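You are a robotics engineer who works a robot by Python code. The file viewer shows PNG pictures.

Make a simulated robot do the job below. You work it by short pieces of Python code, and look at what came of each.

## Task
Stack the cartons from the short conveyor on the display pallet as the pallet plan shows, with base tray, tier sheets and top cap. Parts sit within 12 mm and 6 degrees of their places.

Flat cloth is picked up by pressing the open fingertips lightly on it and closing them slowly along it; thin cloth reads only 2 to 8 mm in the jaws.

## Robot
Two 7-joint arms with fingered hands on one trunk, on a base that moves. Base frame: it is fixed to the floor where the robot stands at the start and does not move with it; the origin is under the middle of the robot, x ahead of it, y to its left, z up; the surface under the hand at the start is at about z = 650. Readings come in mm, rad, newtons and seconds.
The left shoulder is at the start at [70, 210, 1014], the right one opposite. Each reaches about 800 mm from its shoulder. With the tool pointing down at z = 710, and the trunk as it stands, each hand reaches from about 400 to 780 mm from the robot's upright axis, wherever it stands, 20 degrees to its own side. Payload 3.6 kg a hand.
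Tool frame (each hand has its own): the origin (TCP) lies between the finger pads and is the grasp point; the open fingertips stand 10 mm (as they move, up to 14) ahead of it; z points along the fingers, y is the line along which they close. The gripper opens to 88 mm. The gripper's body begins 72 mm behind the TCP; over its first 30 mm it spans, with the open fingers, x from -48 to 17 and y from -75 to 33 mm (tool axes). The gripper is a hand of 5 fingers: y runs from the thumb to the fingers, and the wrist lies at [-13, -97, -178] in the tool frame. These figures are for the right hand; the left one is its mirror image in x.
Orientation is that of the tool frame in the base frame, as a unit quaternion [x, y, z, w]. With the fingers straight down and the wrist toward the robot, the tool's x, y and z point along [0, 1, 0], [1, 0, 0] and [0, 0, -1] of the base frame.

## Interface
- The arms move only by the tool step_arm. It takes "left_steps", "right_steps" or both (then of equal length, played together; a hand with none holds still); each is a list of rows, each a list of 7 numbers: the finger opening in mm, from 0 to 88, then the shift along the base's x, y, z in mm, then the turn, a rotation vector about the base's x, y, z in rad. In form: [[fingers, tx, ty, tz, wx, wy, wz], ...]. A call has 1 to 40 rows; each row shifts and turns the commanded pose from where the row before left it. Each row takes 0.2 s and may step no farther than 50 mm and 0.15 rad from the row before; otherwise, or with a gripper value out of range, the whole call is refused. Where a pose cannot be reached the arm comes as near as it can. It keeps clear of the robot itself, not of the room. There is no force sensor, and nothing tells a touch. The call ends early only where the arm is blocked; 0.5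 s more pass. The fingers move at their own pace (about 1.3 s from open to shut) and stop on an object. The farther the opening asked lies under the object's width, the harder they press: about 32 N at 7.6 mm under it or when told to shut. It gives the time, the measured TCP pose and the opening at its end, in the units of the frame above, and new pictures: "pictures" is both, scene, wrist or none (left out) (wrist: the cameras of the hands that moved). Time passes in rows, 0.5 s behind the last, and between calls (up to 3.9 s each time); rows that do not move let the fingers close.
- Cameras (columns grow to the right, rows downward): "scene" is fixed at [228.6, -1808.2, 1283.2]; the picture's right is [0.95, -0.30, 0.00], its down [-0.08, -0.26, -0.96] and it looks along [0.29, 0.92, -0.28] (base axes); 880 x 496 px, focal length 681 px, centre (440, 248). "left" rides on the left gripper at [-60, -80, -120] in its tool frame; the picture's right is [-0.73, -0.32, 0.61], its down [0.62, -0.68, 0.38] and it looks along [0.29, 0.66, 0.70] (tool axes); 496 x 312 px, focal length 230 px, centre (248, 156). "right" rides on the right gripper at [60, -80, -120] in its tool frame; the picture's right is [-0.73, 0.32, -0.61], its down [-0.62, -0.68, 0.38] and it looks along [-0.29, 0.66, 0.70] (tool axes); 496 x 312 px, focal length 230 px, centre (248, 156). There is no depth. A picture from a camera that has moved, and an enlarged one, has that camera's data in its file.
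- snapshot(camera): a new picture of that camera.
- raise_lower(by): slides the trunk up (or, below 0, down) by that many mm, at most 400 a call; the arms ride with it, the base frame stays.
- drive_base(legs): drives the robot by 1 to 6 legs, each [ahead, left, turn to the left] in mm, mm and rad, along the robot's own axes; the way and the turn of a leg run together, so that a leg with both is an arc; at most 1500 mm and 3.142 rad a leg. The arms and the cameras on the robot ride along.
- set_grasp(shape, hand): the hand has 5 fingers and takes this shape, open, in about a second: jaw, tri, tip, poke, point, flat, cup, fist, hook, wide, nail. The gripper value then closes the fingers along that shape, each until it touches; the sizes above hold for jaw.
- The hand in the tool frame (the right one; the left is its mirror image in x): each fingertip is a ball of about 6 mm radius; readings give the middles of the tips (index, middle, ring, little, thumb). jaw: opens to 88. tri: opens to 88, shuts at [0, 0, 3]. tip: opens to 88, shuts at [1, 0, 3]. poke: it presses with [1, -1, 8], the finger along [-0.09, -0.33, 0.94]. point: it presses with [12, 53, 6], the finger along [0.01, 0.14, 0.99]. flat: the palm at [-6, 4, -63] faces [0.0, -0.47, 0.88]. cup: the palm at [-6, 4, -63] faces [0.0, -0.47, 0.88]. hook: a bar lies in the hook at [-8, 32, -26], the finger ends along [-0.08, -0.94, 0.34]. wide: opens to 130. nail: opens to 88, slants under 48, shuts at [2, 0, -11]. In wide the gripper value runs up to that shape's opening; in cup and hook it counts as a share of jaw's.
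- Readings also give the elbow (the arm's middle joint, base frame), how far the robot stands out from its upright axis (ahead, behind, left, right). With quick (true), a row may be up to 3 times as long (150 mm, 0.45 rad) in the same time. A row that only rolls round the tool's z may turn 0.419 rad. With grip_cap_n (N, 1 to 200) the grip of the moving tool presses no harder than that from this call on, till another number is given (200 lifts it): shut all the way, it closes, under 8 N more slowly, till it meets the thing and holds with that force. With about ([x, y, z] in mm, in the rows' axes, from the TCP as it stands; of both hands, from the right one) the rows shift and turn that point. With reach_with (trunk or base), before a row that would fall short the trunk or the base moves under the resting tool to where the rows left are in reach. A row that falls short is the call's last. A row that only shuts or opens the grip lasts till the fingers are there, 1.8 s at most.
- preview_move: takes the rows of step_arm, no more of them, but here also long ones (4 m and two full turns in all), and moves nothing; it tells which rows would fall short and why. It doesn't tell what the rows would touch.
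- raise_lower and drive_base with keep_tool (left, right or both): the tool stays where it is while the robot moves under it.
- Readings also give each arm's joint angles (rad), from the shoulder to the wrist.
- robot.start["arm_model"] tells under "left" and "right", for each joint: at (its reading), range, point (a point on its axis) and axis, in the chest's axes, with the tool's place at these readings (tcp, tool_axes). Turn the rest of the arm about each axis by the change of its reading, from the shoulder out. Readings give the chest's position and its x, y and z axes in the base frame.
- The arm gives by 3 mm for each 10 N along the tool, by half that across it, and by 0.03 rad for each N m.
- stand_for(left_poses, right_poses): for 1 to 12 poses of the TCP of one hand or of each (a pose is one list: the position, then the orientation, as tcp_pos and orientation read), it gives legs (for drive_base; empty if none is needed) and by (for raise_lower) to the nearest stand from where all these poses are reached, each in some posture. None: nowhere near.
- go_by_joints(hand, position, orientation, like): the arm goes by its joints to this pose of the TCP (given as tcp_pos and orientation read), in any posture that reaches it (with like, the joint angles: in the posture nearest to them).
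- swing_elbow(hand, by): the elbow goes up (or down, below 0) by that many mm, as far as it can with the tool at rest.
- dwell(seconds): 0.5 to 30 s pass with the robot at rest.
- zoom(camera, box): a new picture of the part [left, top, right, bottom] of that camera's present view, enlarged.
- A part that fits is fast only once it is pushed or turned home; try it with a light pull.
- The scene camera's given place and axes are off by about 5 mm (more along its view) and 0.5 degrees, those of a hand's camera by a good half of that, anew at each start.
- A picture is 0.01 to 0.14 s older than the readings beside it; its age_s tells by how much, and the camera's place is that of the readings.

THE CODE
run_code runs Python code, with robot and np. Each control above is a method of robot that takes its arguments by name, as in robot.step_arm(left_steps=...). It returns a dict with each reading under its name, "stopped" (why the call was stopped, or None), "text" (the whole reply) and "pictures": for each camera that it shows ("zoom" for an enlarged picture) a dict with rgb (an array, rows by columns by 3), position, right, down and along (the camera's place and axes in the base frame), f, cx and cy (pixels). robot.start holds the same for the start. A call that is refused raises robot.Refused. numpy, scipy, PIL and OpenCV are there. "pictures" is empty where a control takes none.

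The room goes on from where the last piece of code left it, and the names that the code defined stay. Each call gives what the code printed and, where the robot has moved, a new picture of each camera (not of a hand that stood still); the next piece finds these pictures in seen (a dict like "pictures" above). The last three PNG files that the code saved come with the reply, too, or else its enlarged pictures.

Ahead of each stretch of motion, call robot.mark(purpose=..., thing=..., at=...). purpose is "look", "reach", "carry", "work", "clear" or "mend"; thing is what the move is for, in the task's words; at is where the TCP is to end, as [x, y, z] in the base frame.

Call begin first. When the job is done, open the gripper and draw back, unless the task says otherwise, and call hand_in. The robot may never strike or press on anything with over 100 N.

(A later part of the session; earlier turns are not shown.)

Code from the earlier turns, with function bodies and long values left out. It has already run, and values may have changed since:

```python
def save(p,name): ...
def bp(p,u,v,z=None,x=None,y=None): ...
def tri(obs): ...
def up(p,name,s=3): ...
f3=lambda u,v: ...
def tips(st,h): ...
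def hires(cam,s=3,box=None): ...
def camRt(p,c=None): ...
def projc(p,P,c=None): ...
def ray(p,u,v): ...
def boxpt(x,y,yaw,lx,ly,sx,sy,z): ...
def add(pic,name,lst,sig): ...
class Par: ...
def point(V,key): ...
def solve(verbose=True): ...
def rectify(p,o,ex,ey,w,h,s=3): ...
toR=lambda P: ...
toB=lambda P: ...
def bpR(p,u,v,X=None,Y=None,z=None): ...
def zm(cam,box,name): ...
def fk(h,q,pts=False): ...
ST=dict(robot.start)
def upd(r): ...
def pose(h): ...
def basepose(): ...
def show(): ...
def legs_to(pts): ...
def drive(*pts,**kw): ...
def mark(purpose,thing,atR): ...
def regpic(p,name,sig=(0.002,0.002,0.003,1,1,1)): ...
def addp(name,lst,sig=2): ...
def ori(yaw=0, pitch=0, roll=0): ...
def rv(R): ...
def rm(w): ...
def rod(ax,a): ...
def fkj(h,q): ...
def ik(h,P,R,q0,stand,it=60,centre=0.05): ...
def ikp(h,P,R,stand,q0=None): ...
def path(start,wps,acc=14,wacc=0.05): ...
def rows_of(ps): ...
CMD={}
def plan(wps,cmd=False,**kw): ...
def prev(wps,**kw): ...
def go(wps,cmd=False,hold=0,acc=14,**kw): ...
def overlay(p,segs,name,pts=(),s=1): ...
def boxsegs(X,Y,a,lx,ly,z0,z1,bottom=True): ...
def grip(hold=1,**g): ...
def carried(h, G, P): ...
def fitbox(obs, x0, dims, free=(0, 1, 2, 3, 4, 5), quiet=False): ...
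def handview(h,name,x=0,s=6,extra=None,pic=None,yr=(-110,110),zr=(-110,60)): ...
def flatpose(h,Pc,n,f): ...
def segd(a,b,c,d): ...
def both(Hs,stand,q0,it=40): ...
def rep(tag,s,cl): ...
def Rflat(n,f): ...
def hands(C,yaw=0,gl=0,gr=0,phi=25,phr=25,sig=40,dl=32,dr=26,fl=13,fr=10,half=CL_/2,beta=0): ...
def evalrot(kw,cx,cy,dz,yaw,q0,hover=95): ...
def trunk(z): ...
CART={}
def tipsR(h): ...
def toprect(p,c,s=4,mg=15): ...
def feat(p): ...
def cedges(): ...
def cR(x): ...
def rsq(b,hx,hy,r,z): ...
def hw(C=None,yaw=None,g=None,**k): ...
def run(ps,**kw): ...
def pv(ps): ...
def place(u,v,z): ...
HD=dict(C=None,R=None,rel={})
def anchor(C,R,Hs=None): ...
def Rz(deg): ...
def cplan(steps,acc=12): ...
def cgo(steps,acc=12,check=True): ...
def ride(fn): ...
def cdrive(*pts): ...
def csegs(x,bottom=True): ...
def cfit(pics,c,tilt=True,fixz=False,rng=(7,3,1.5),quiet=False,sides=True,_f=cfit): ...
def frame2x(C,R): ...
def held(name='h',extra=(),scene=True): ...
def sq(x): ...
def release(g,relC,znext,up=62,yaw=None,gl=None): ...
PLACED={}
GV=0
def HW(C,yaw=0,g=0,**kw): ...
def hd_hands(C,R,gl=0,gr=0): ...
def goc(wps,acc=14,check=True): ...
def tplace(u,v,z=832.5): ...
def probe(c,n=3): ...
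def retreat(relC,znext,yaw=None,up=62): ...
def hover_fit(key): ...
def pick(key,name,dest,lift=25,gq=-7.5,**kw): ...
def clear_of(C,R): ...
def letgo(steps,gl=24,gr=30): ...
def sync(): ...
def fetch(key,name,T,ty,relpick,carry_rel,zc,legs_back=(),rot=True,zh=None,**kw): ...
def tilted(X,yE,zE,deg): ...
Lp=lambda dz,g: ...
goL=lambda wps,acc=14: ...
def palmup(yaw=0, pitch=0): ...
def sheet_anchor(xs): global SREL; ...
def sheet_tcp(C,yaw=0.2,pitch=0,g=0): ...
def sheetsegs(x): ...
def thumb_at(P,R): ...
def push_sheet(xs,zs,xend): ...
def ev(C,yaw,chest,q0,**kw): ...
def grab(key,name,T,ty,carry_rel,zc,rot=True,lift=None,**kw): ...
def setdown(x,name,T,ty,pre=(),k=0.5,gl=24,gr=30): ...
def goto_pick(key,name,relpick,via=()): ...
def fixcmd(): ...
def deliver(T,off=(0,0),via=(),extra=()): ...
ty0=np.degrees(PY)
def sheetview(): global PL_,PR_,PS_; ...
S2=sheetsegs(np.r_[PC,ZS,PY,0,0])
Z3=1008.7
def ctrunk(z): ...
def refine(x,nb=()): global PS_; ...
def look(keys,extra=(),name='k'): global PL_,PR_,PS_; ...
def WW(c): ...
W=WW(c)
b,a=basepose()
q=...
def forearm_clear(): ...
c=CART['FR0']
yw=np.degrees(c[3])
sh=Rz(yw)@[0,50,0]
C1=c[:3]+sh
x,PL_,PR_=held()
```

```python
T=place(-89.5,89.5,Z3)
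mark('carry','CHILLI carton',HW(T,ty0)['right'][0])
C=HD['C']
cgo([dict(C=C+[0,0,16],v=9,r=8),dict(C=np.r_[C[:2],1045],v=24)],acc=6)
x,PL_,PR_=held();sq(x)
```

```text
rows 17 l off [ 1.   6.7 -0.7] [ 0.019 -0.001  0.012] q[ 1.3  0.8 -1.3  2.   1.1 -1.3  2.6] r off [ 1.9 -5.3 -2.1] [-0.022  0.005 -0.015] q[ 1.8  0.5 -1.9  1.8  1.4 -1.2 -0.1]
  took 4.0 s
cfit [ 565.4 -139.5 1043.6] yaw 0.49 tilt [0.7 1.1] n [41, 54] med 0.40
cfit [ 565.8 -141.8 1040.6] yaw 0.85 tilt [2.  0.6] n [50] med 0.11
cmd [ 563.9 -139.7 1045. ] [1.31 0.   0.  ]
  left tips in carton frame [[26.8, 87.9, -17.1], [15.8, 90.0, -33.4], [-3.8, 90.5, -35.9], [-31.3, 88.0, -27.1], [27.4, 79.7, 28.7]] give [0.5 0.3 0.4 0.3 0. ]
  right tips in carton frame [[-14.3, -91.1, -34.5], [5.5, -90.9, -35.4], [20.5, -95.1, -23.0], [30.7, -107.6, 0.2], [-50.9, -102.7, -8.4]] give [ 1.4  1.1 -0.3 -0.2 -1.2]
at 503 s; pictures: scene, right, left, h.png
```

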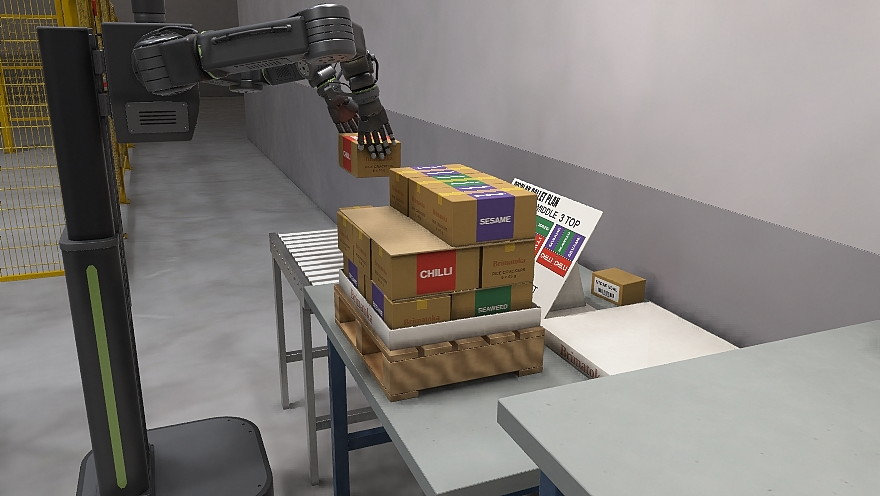

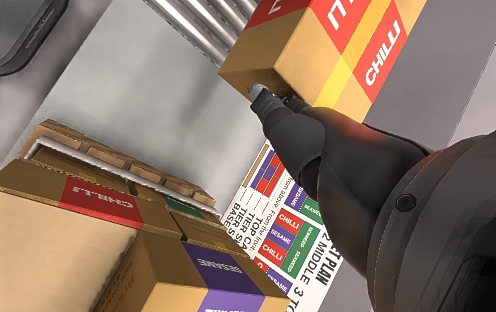

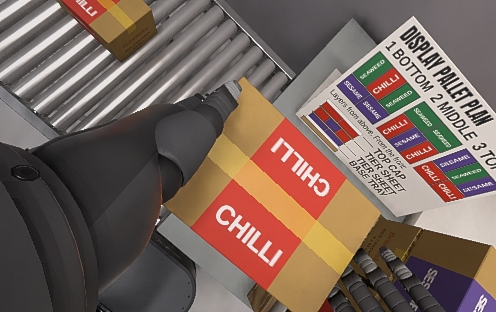

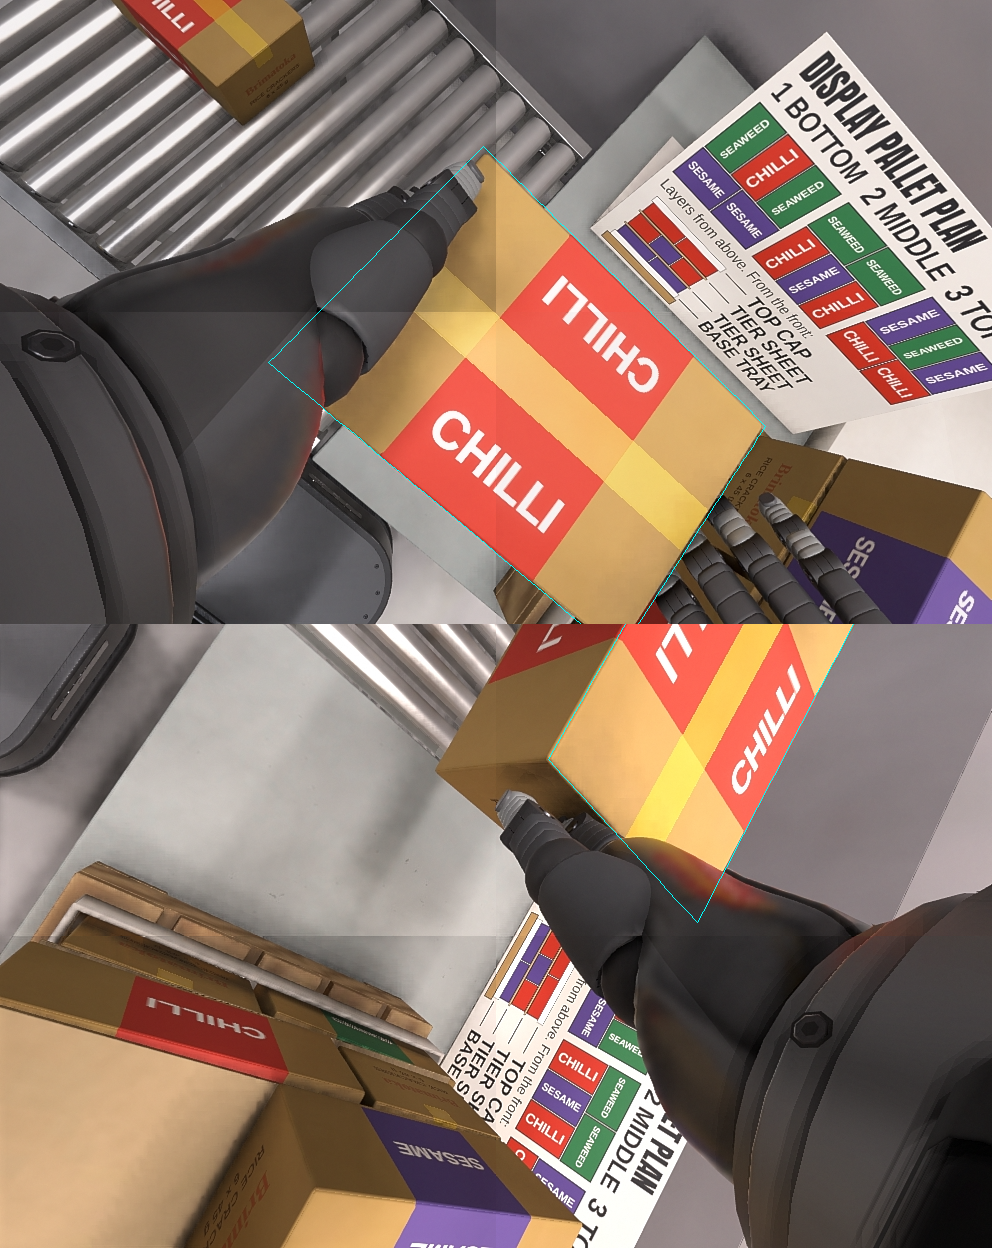

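```python
b,a=basepose();rel=x[:2]-b
x,PL_,PR_=deliver(T,(-21,0),via=[(455-rel[0],-270-rel[1],0)],extra=S2)
xx=refine(x,['3PL','3G'])
```

```text
cfit [ 565.6 -141.5 1041.9] yaw 0.89 tilt [3.5 0.5] n [50] med 0.17
  base [ -83.  -545.8] 0.002 None took 3.7 s
  cmd shift [0.5 3.  0. ]
cfit [ 455.3 -473.4 1042.9] yaw -0.23 tilt [ 0.6 -0.1] n [34, 50] med 0.34
cfit [ 455.9 -476.1 1039.6] yaw 0.18 tilt [ 2.7 -0.7] n [50] med 0.09
cmd [ 456.1 -474.8 1045. ] [1.77 0.   0.  ]
  left tips in carton frame [[26.9, 87.8, -14.3], [14.1, 90.3, -31.8], [-5.6, 90.3, -33.9], [-32.6, 87.4, -25.5], [27.1, 79.9, 30.0]] give [0.9 0.3 0.4 0.4 0. ]
  right tips in carton frame [[-13.2, -94.6, -31.4], [6.4, -93.9, -33.7], [22.8, -98.2, -23.2], [33.8, -110.5, -0.3], [-48.0, -107.1, -7.0]] give [ 0.1  0.1 -0.3 -0.2 -1.2]
target [ 476.487 -478.714 1008.7  ]
['right']
cfit [ 456.6 -471.8 1041.6] yaw -0.78 tilt [ 0.5 -1. ] n [51] med 0.40
['left', 'right', 'scene']
cfit [ 455.4 -473.4 1042.9] yaw -0.25 tilt [ 0.6 -0.2] n [34, 50, 15] med 0.51
3PL left cfit [ 622.7 -451.5 1008.7] yaw -89.29 tilt [-0.  0.] n [50] med 0.23
3PL right cfit [ 622.6 -448.7 1008.7] yaw -89.35 tilt [-0.  0.] n [55] med 0.59
3G left cfit [ 625.3 -570.8 1008.7] yaw -89.88 tilt [-0.  0.] n [57] med 0.87
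3G right cfit [ 623.  -570.  1008.7] yaw -89.77 tilt [0. 0.] n []
at 507 s; pictures: scene, right, left, h.png, s.png
```

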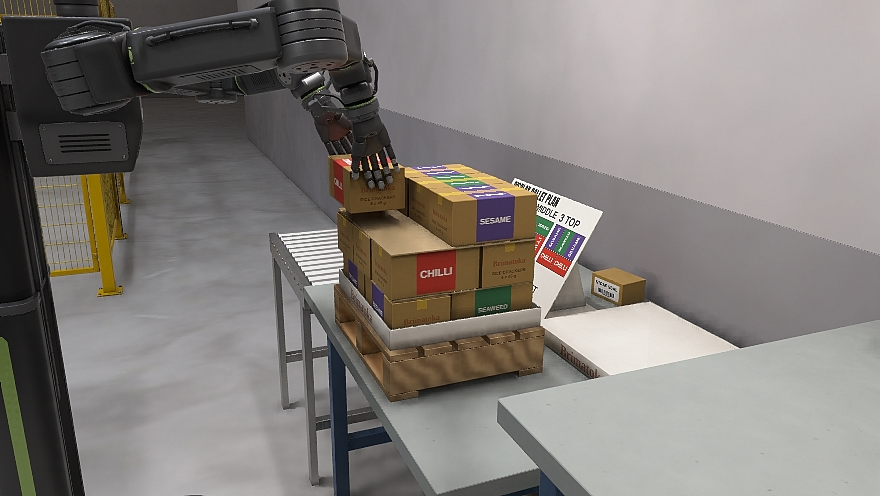

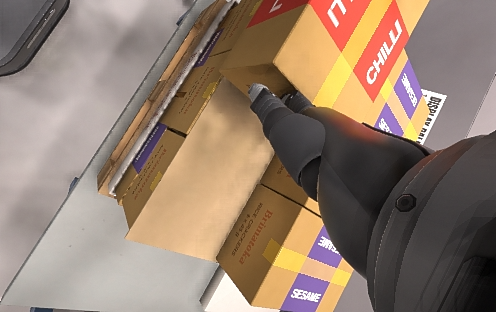

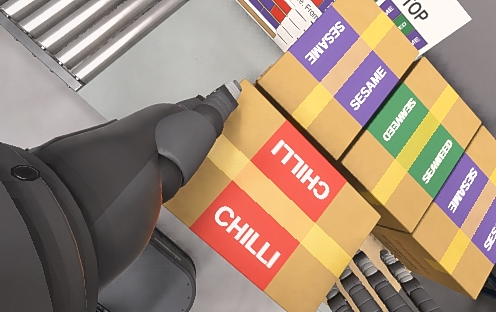

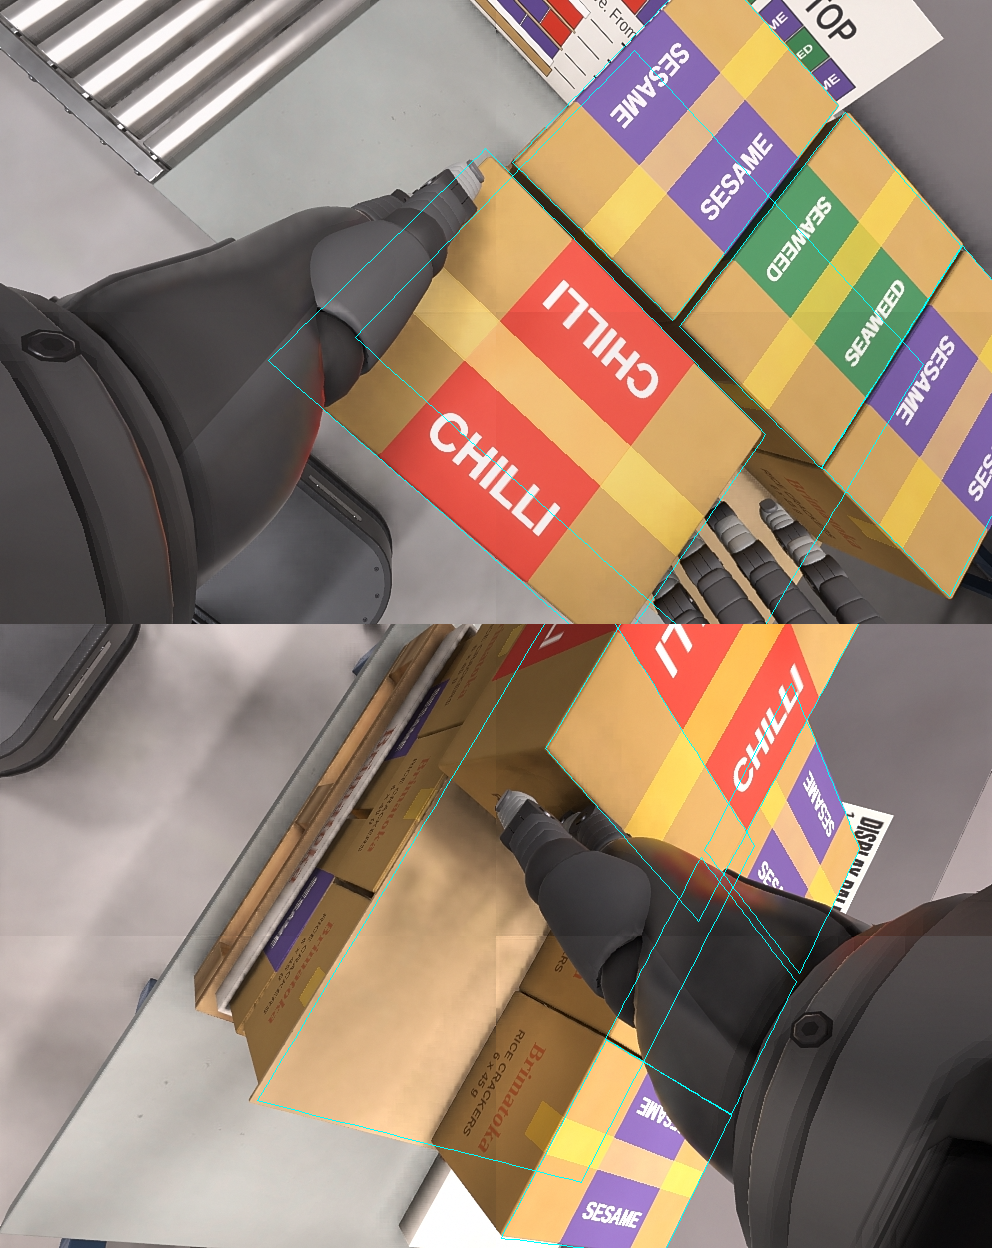

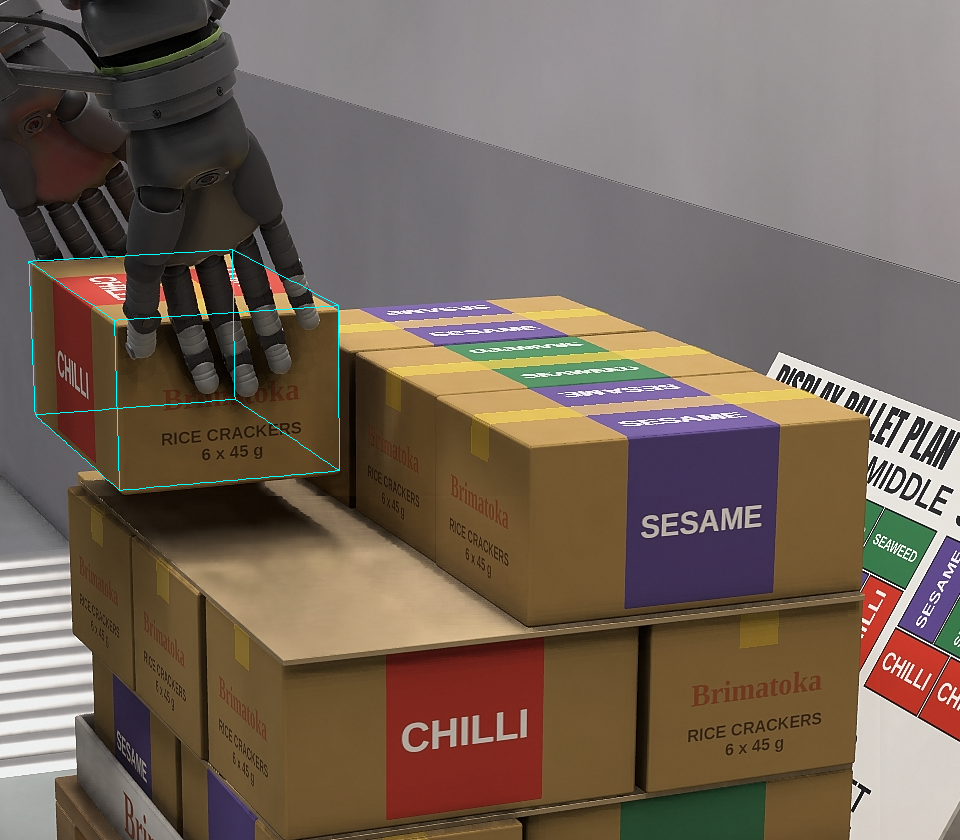

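```python
x=xx.copy();x[1]=-474;x[3]=np.radians(-0.1)
T=np.array([477,-478.8,Z3])
setdown(x,'CHILLI carton',T,0.3,pre=[dict(C=T+[-5,0,20],v=16,r=6)],k=0.8,gl=28,gr=34)
b,a=basepose();mark('clear','CHILLI carton',HW(np.r_[b+[578,60],1073])['right'][0])
retreat(np.array([578,60]),1073)
PLACED['3RL']=np.r_[T,0];look(['3PL','3G','3RL'],S2);
```

```text
rows 10 l off [-0.9 -0.7  0.5] [ 0.001  0.002 -0.004] q[ 1.2  0.9 -1.3  2.   1.1 -1.2  2.5] r off [-0.1  0.6  0.3] [ 0.    -0.003 -0.006] q[ 1.7  0.6 -1.9  1.7  1.4 -1.1 -0.2]
  took 2.8 s
  finger clearance [11.4 22.3]
  rows 5 l off [0.1 0.2 0.2] [0.001 0.    0.001] q[ 1.4  0.8 -1.3  1.9  1.2 -1.2  2.5] r off [-1.2 -0.6 -0.1] [-0.001 -0.002 -0.004] q[ 1.9  0.6 -1.9  1.7  1.5 -1.2 -0.3]
  took 1.6 s
3PL cfit [ 620.  -451.4 1010.6] yaw -89.30 tilt [ 0. -0.] n [50, 66] med 0.76
    u,v [ 54.1 116.3]
3G cfit [ 623.4 -570.2 1008.7] yaw -89.74 tilt [-0.  0.] n [51, 7] med 0.76
    u,v [57.  -2.5]
3RL cfit [ 476.  -480.9 1010.8] yaw 0.94 tilt [-0. -0.] n [50, 45, 15] med 0.62
    u,v [-90.   87.3]
at 511 s; pictures: scene, right, left, ks.png, k.png
```

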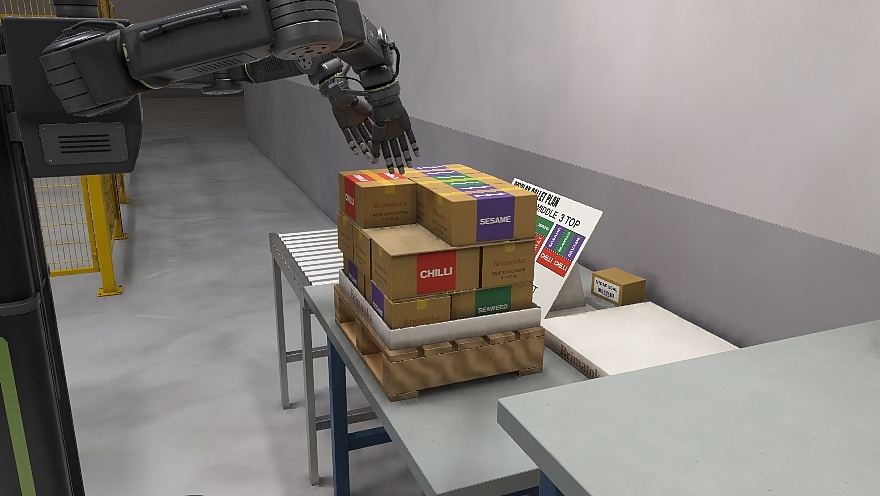

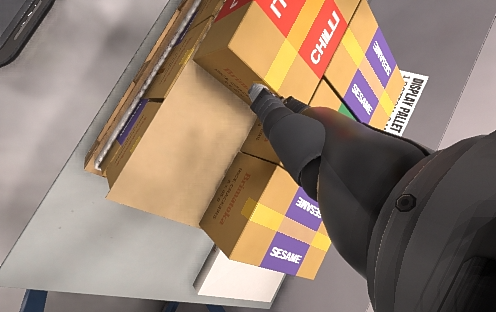

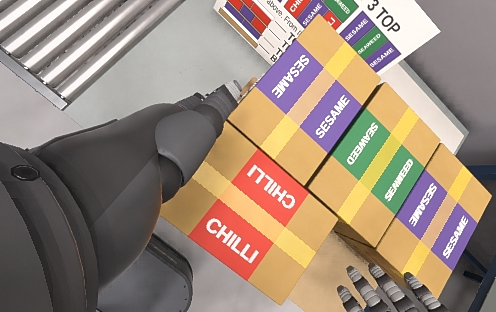

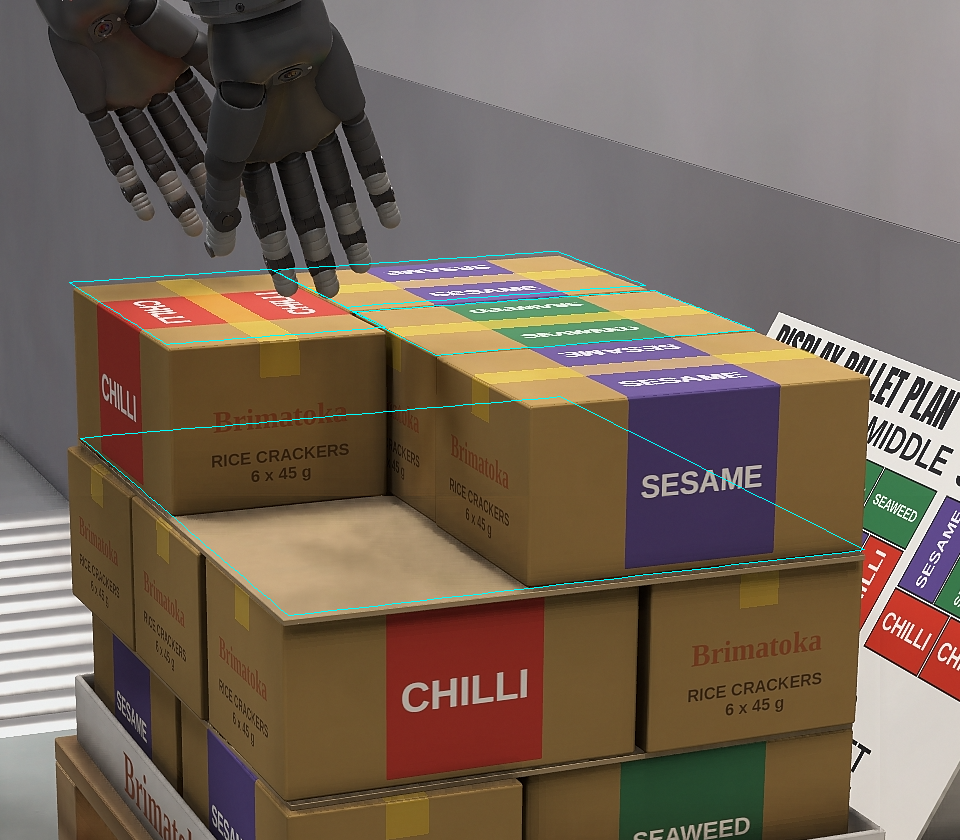

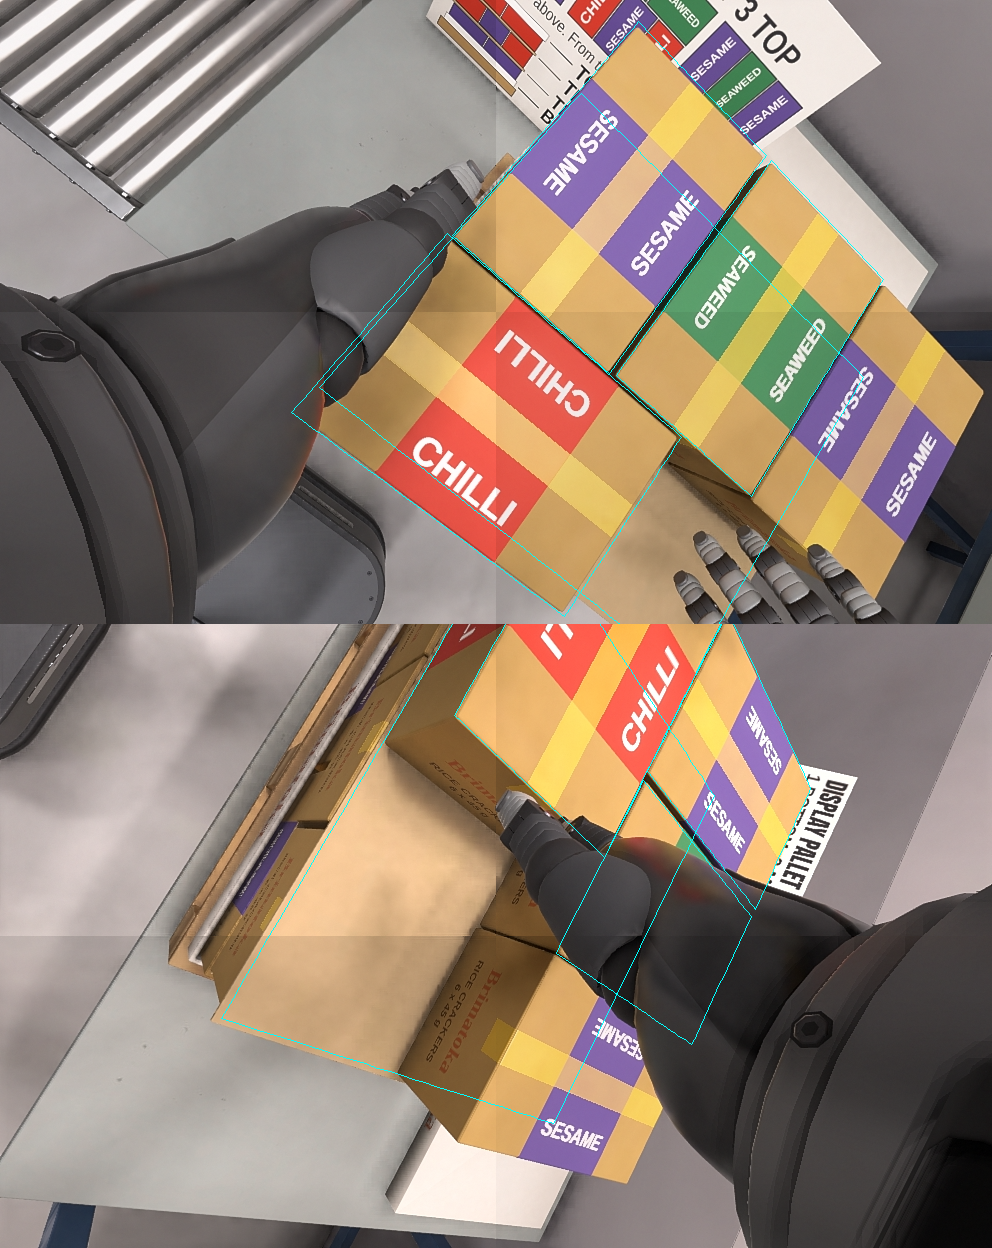

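```python
CART['BR0'][1]=304.5
goto_pick('BR0','CHILLI carton',(578,60))
T=place(-89.5,0.5-86.75-30,Z3)
sync();c=CART['BR0'];yw=np.degrees(c[3])
goc([HW(c[:3]+[0,0,54],yw,13,v=38,r=14,fr=3),HW(c[:3],yw,8,v=25,r=6,fr=3),HW(c[:3],yw,-9.5,v=5,fr=3)])
anchor(c[:3],Rz(yw),CMD)
mark('carry','CHILLI carton',HW(T,ty0)['right'][0])
C=HD['C']
cgo([dict(C=C+[0,0,12],v=4,r=4),dict(C=np.r_[C[:2],1045],v=24)],acc=6)
x,PL_,PR_=held();sq(x)
```

```text
base [ 92.7 245.7] 0.007 None took 4.6 s
cfit [672.  303.7 736. ] yaw -0.41 tilt [-0.  0.] n [50, 51] med 0.98
  was [672.6 304.5 735.3] 0.03
  rows 16 l off [ 0.5  5.  -1.7] [0.014 0.005 0.009] q[ 0.9  0.5 -1.5  1.2  0.8 -0.6  2.4] r off [-0.2 -3.8 -0.9] [-0.004  0.001 -0.003] q[ 1.2  0.2 -2.1  1.1  1.1 -0.7 -0.2]
  took 3.8 s
  rows 19 l off [ 2.9  5.6 -3. ] [0.021 0.    0.012] q[ 1.3  0.7 -1.3  1.8  1.1 -1.2  2.5] r off [-0.8 -4.4 -3.8] [-0.031  0.011 -0.009] q[ 1.8  0.5 -1.9  1.7  1.5 -1.2 -0.2]
  took 4.7 s
cfit [ 671.5  304.3 1041.4] yaw -1.70 tilt [ 1.6 -0.7] n [52, 54] med 0.49
cfit [ 671.6  302.8 1039.3] yaw -1.33 tilt [ 2.5 -1.3] n [51] med 0.06
cmd [ 672.   303.7 1045. ] [-0.41  0.    0.  ]
  left tips in carton frame [[29.4, 88.2, -18.7], [16.6, 88.9, -35.1], [-2.9, 90.3, -37.8], [-28.8, 86.8, -28.3], [31.4, 79.0, 26.6]] give [-1.3 -0.3 -1.2 -0.2  0. ]
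  right tips in carton frame [[-16.9, -91.3, -32.7], [4.2, -91.5, -35.8], [19.4, -95.7, -23.4], [30.6, -106.5, 0.7], [-51.3, -102.9, -5.0]] give [ 1.3  2.1  1.  -0.2 -1.2]
at 524 s; pictures: scene, right, left, h.png
```

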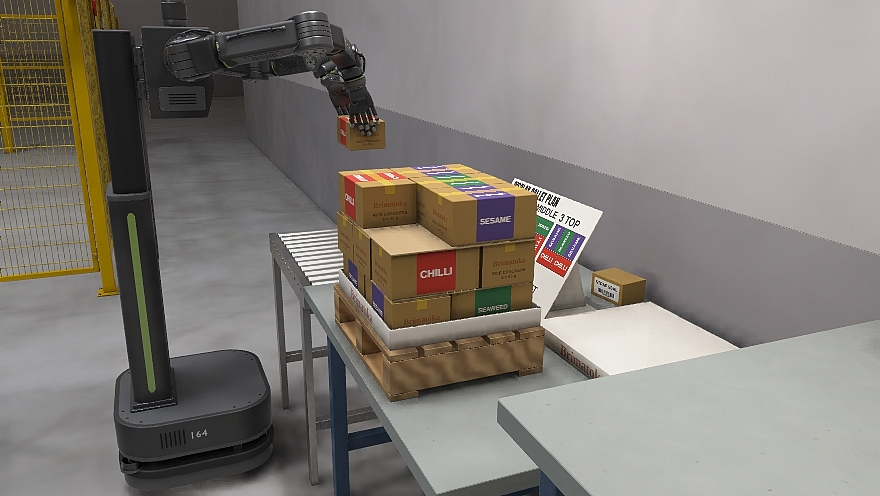

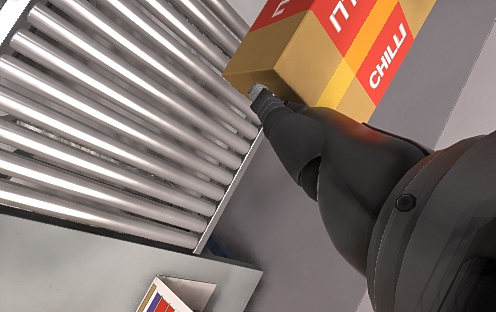

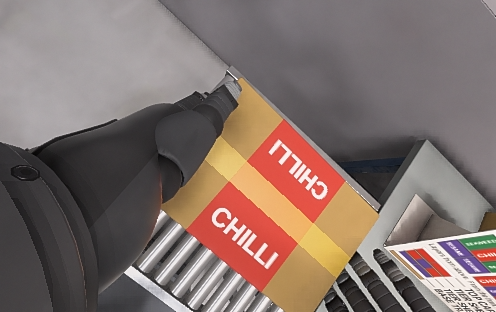

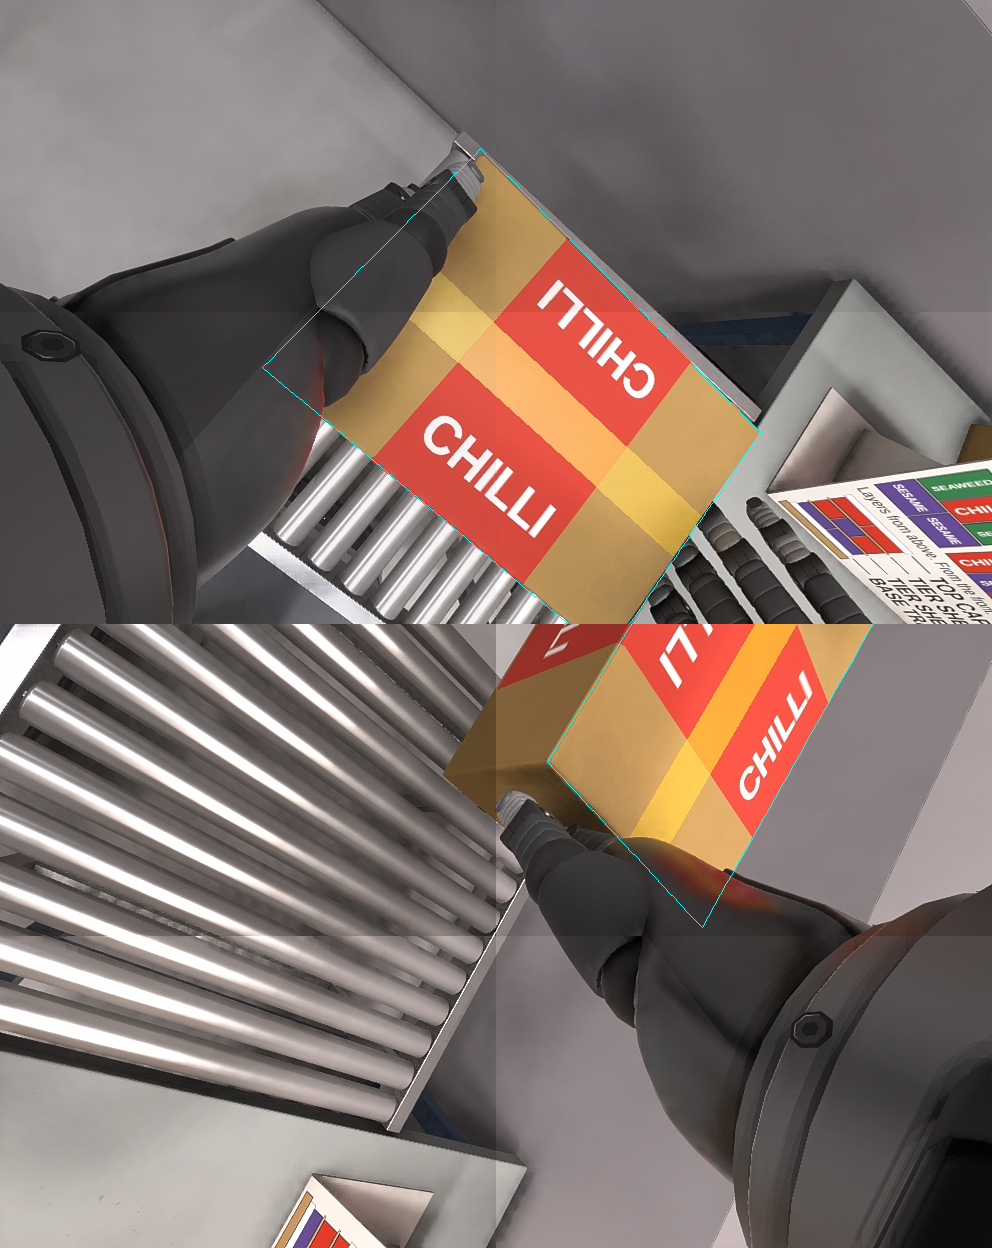

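```python
ctrunk(1308)
x,PL_,PR_=deliver(T,(-8,0),extra=S2)
xx=refine(x,['3RL','3PR'])
```

```text
chest 1306.8 None
cfit [ 672.3  303.1 1114.9] yaw -1.10 tilt [ 4.6 -0.9] n [51] med 0.12
  base [-113.  -744.4] -0.002 None took 6.2 s
  cmd shift [4.5 1.6 0. ]
cfit [ 469.9 -690.8 1114.9] yaw -2.09 tilt [ 1.1 -0.1] n [34, 48] med 0.34
cfit [ 470.1 -693.  1112.6] yaw -1.80 tilt [ 3.3 -0.6] n [50] med 0.10
cmd [ 471.3 -689.9 1119.1] [-0.93  0.    0.  ]
  left tips in carton frame [[27.0, 87.9, -15.2], [15.9, 92.3, -32.7], [-3.1, 91.2, -34.1], [-30.4, 88.7, -25.3], [29.5, 80.9, 29.9]] give [ 1.4 -0.9  0.4  0.2  0. ]
  right tips in carton frame [[-15.1, -91.3, -33.8], [5.6, -92.9, -36.9], [20.3, -95.6, -24.1], [31.3, -106.7, -0.0], [-50.6, -103.3, -6.5]] give [ 1.4  3.7  1.  -0.2 -1.2]
target [ 477.207 -684.463 1008.7  ]
['right']
cfit [ 471.2 -689.8 1114. ] yaw -2.85 tilt [ 1.1 -1. ] n [48] med 0.39
['left', 'right', 'scene']
cfit [ 469.9 -690.8 1114.9] yaw -2.11 tilt [ 1.1 -0.1] n [34, 48, 16] med 0.31
3RL left cfit [ 476.8 -481.7 1008.7] yaw 1.06 tilt [-0. -0.] n [51] med 0.44
3RL right cfit [ 476.  -480.9 1008.7] yaw 0.94 tilt [0. 0.] n [] 
3PR left cfit [ 623.7 -685.7 1008.7] yaw -90.03 tilt [-0.  0.] n [52] med 0.69
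3PR right cfit [ 631.7 -693.9 1008.7] yaw -74.40 tilt [ 0. -0.] n [21] med 1.07
at 532 s; pictures: scene, right, left, h.png, s.png
```

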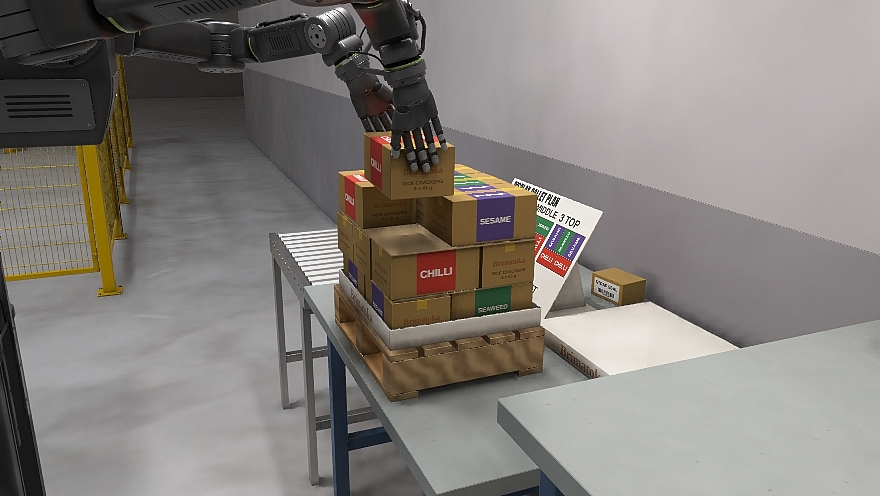

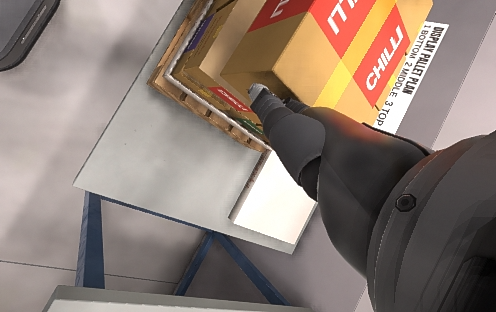

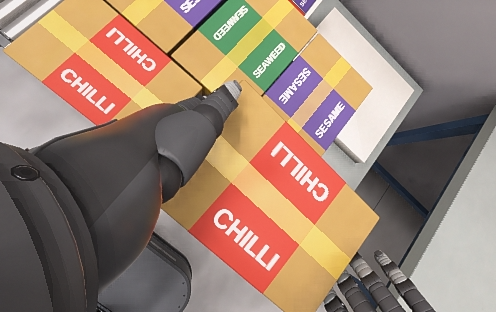

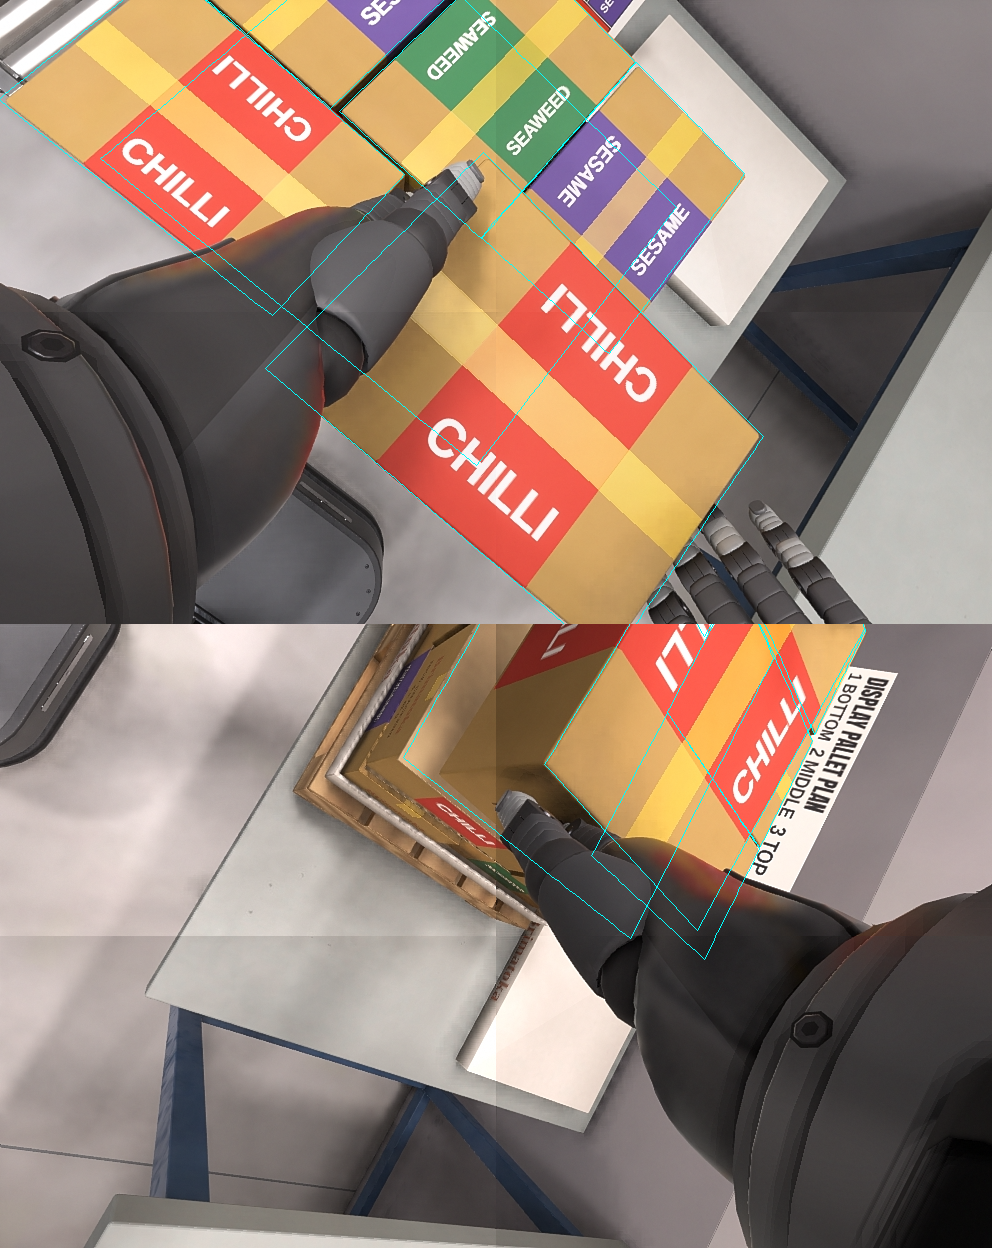

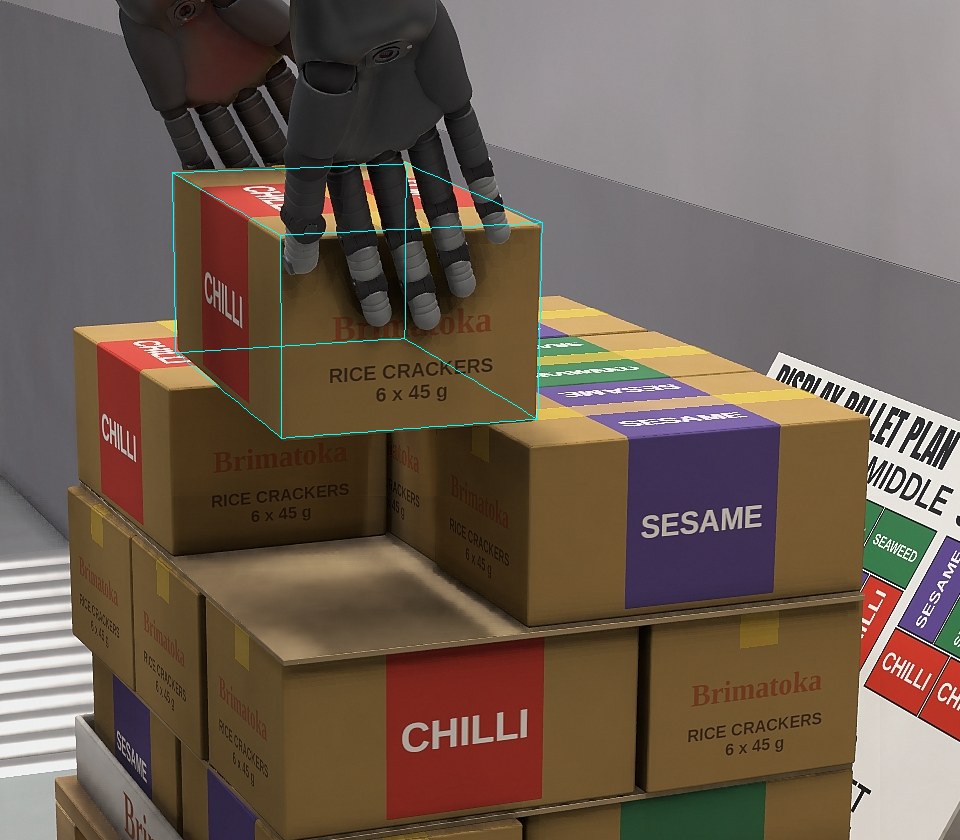

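```python
x=xx.copy();x[1]=-691.3
T=np.array([477.5,-684.5,Z3])
setdown(x,'CHILLI carton',T,0.2,pre=[dict(C=T+[-7,-4,84],v=20,r=10),dict(C=T+[-4,-1,24],v=22,r=8)],k=0.8,gl=21,gr=26)
mark('clear','CHILLI carton',CMD['left'][0]+[0,0,70])
goL([dict(left=(CMD['left'][0]+[0,0,70],CMD['left'][1],0),v=30)])
PLACED['3RR']=np.r_[T,0];look(['3RL','3RR','3PR'],S2);sq(PLACED['3RR'])
```

```text
rows 12 l off [-0.9 -0.7 -3. ] [-0.001  0.004  0.01 ] q[ 1.1  0.8 -1.4  1.7  1.  -1.   2.5] r off [-0.6  0.3 -1.6] [-0.007  0.004  0.009] q[ 1.6  0.5 -2.   1.6  1.3 -1.  -0.3]
  took 3.1 s
  finger clearance [-4.4  1.9]
  finger clearance [3.3 9.7]
  finger clearance [ 8.9 14.9]
  rows 5 l off [-0.6 -0.2 -1.2] [0.001 0.002 0.007] q[ 1.2  0.8 -1.3  1.8  1.1 -1.1  2.5]
3RL cfit [ 476.9 -483.2 1008.7] yaw 1.00 tilt [-0.  0.] n [48, 18] med 0.61
    u,v [-89.1  85.1]
3RR cfit [ 473.5 -687.3 1010.4] yaw -0.11 tilt [0. 0.] n [50, 39, 40] med 0.87
    u,v [ -93.2 -119.1]
3PR cfit [ 621.6 -687.1 1011.1] yaw -90.01 tilt [-0.  0.] n [50, 53, 65] med 1.11
    u,v [  54.9 -119.4]
  left tips in carton frame [[31.2, 105.6, 52.4], [19.0, 108.9, 35.4], [-1.5, 108.7, 33.2], [-27.4, 105.7, 42.8], [32.5, 98.7, 98.2]] give [ 0.8 -0.9 -0.3  0.2  0. ]
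  right tips in carton frame [[-11.7, -105.3, -30.7], [9.5, -104.8, -31.9], [23.9, -110.3, -20.6], [34.9, -121.8, 3.3], [-46.9, -119.8, -3.8]] give [ 0.6  0.7  1.  -0.2 -1.2]
at 538 s; pictures: scene, right, left, ks.png, k.png
```

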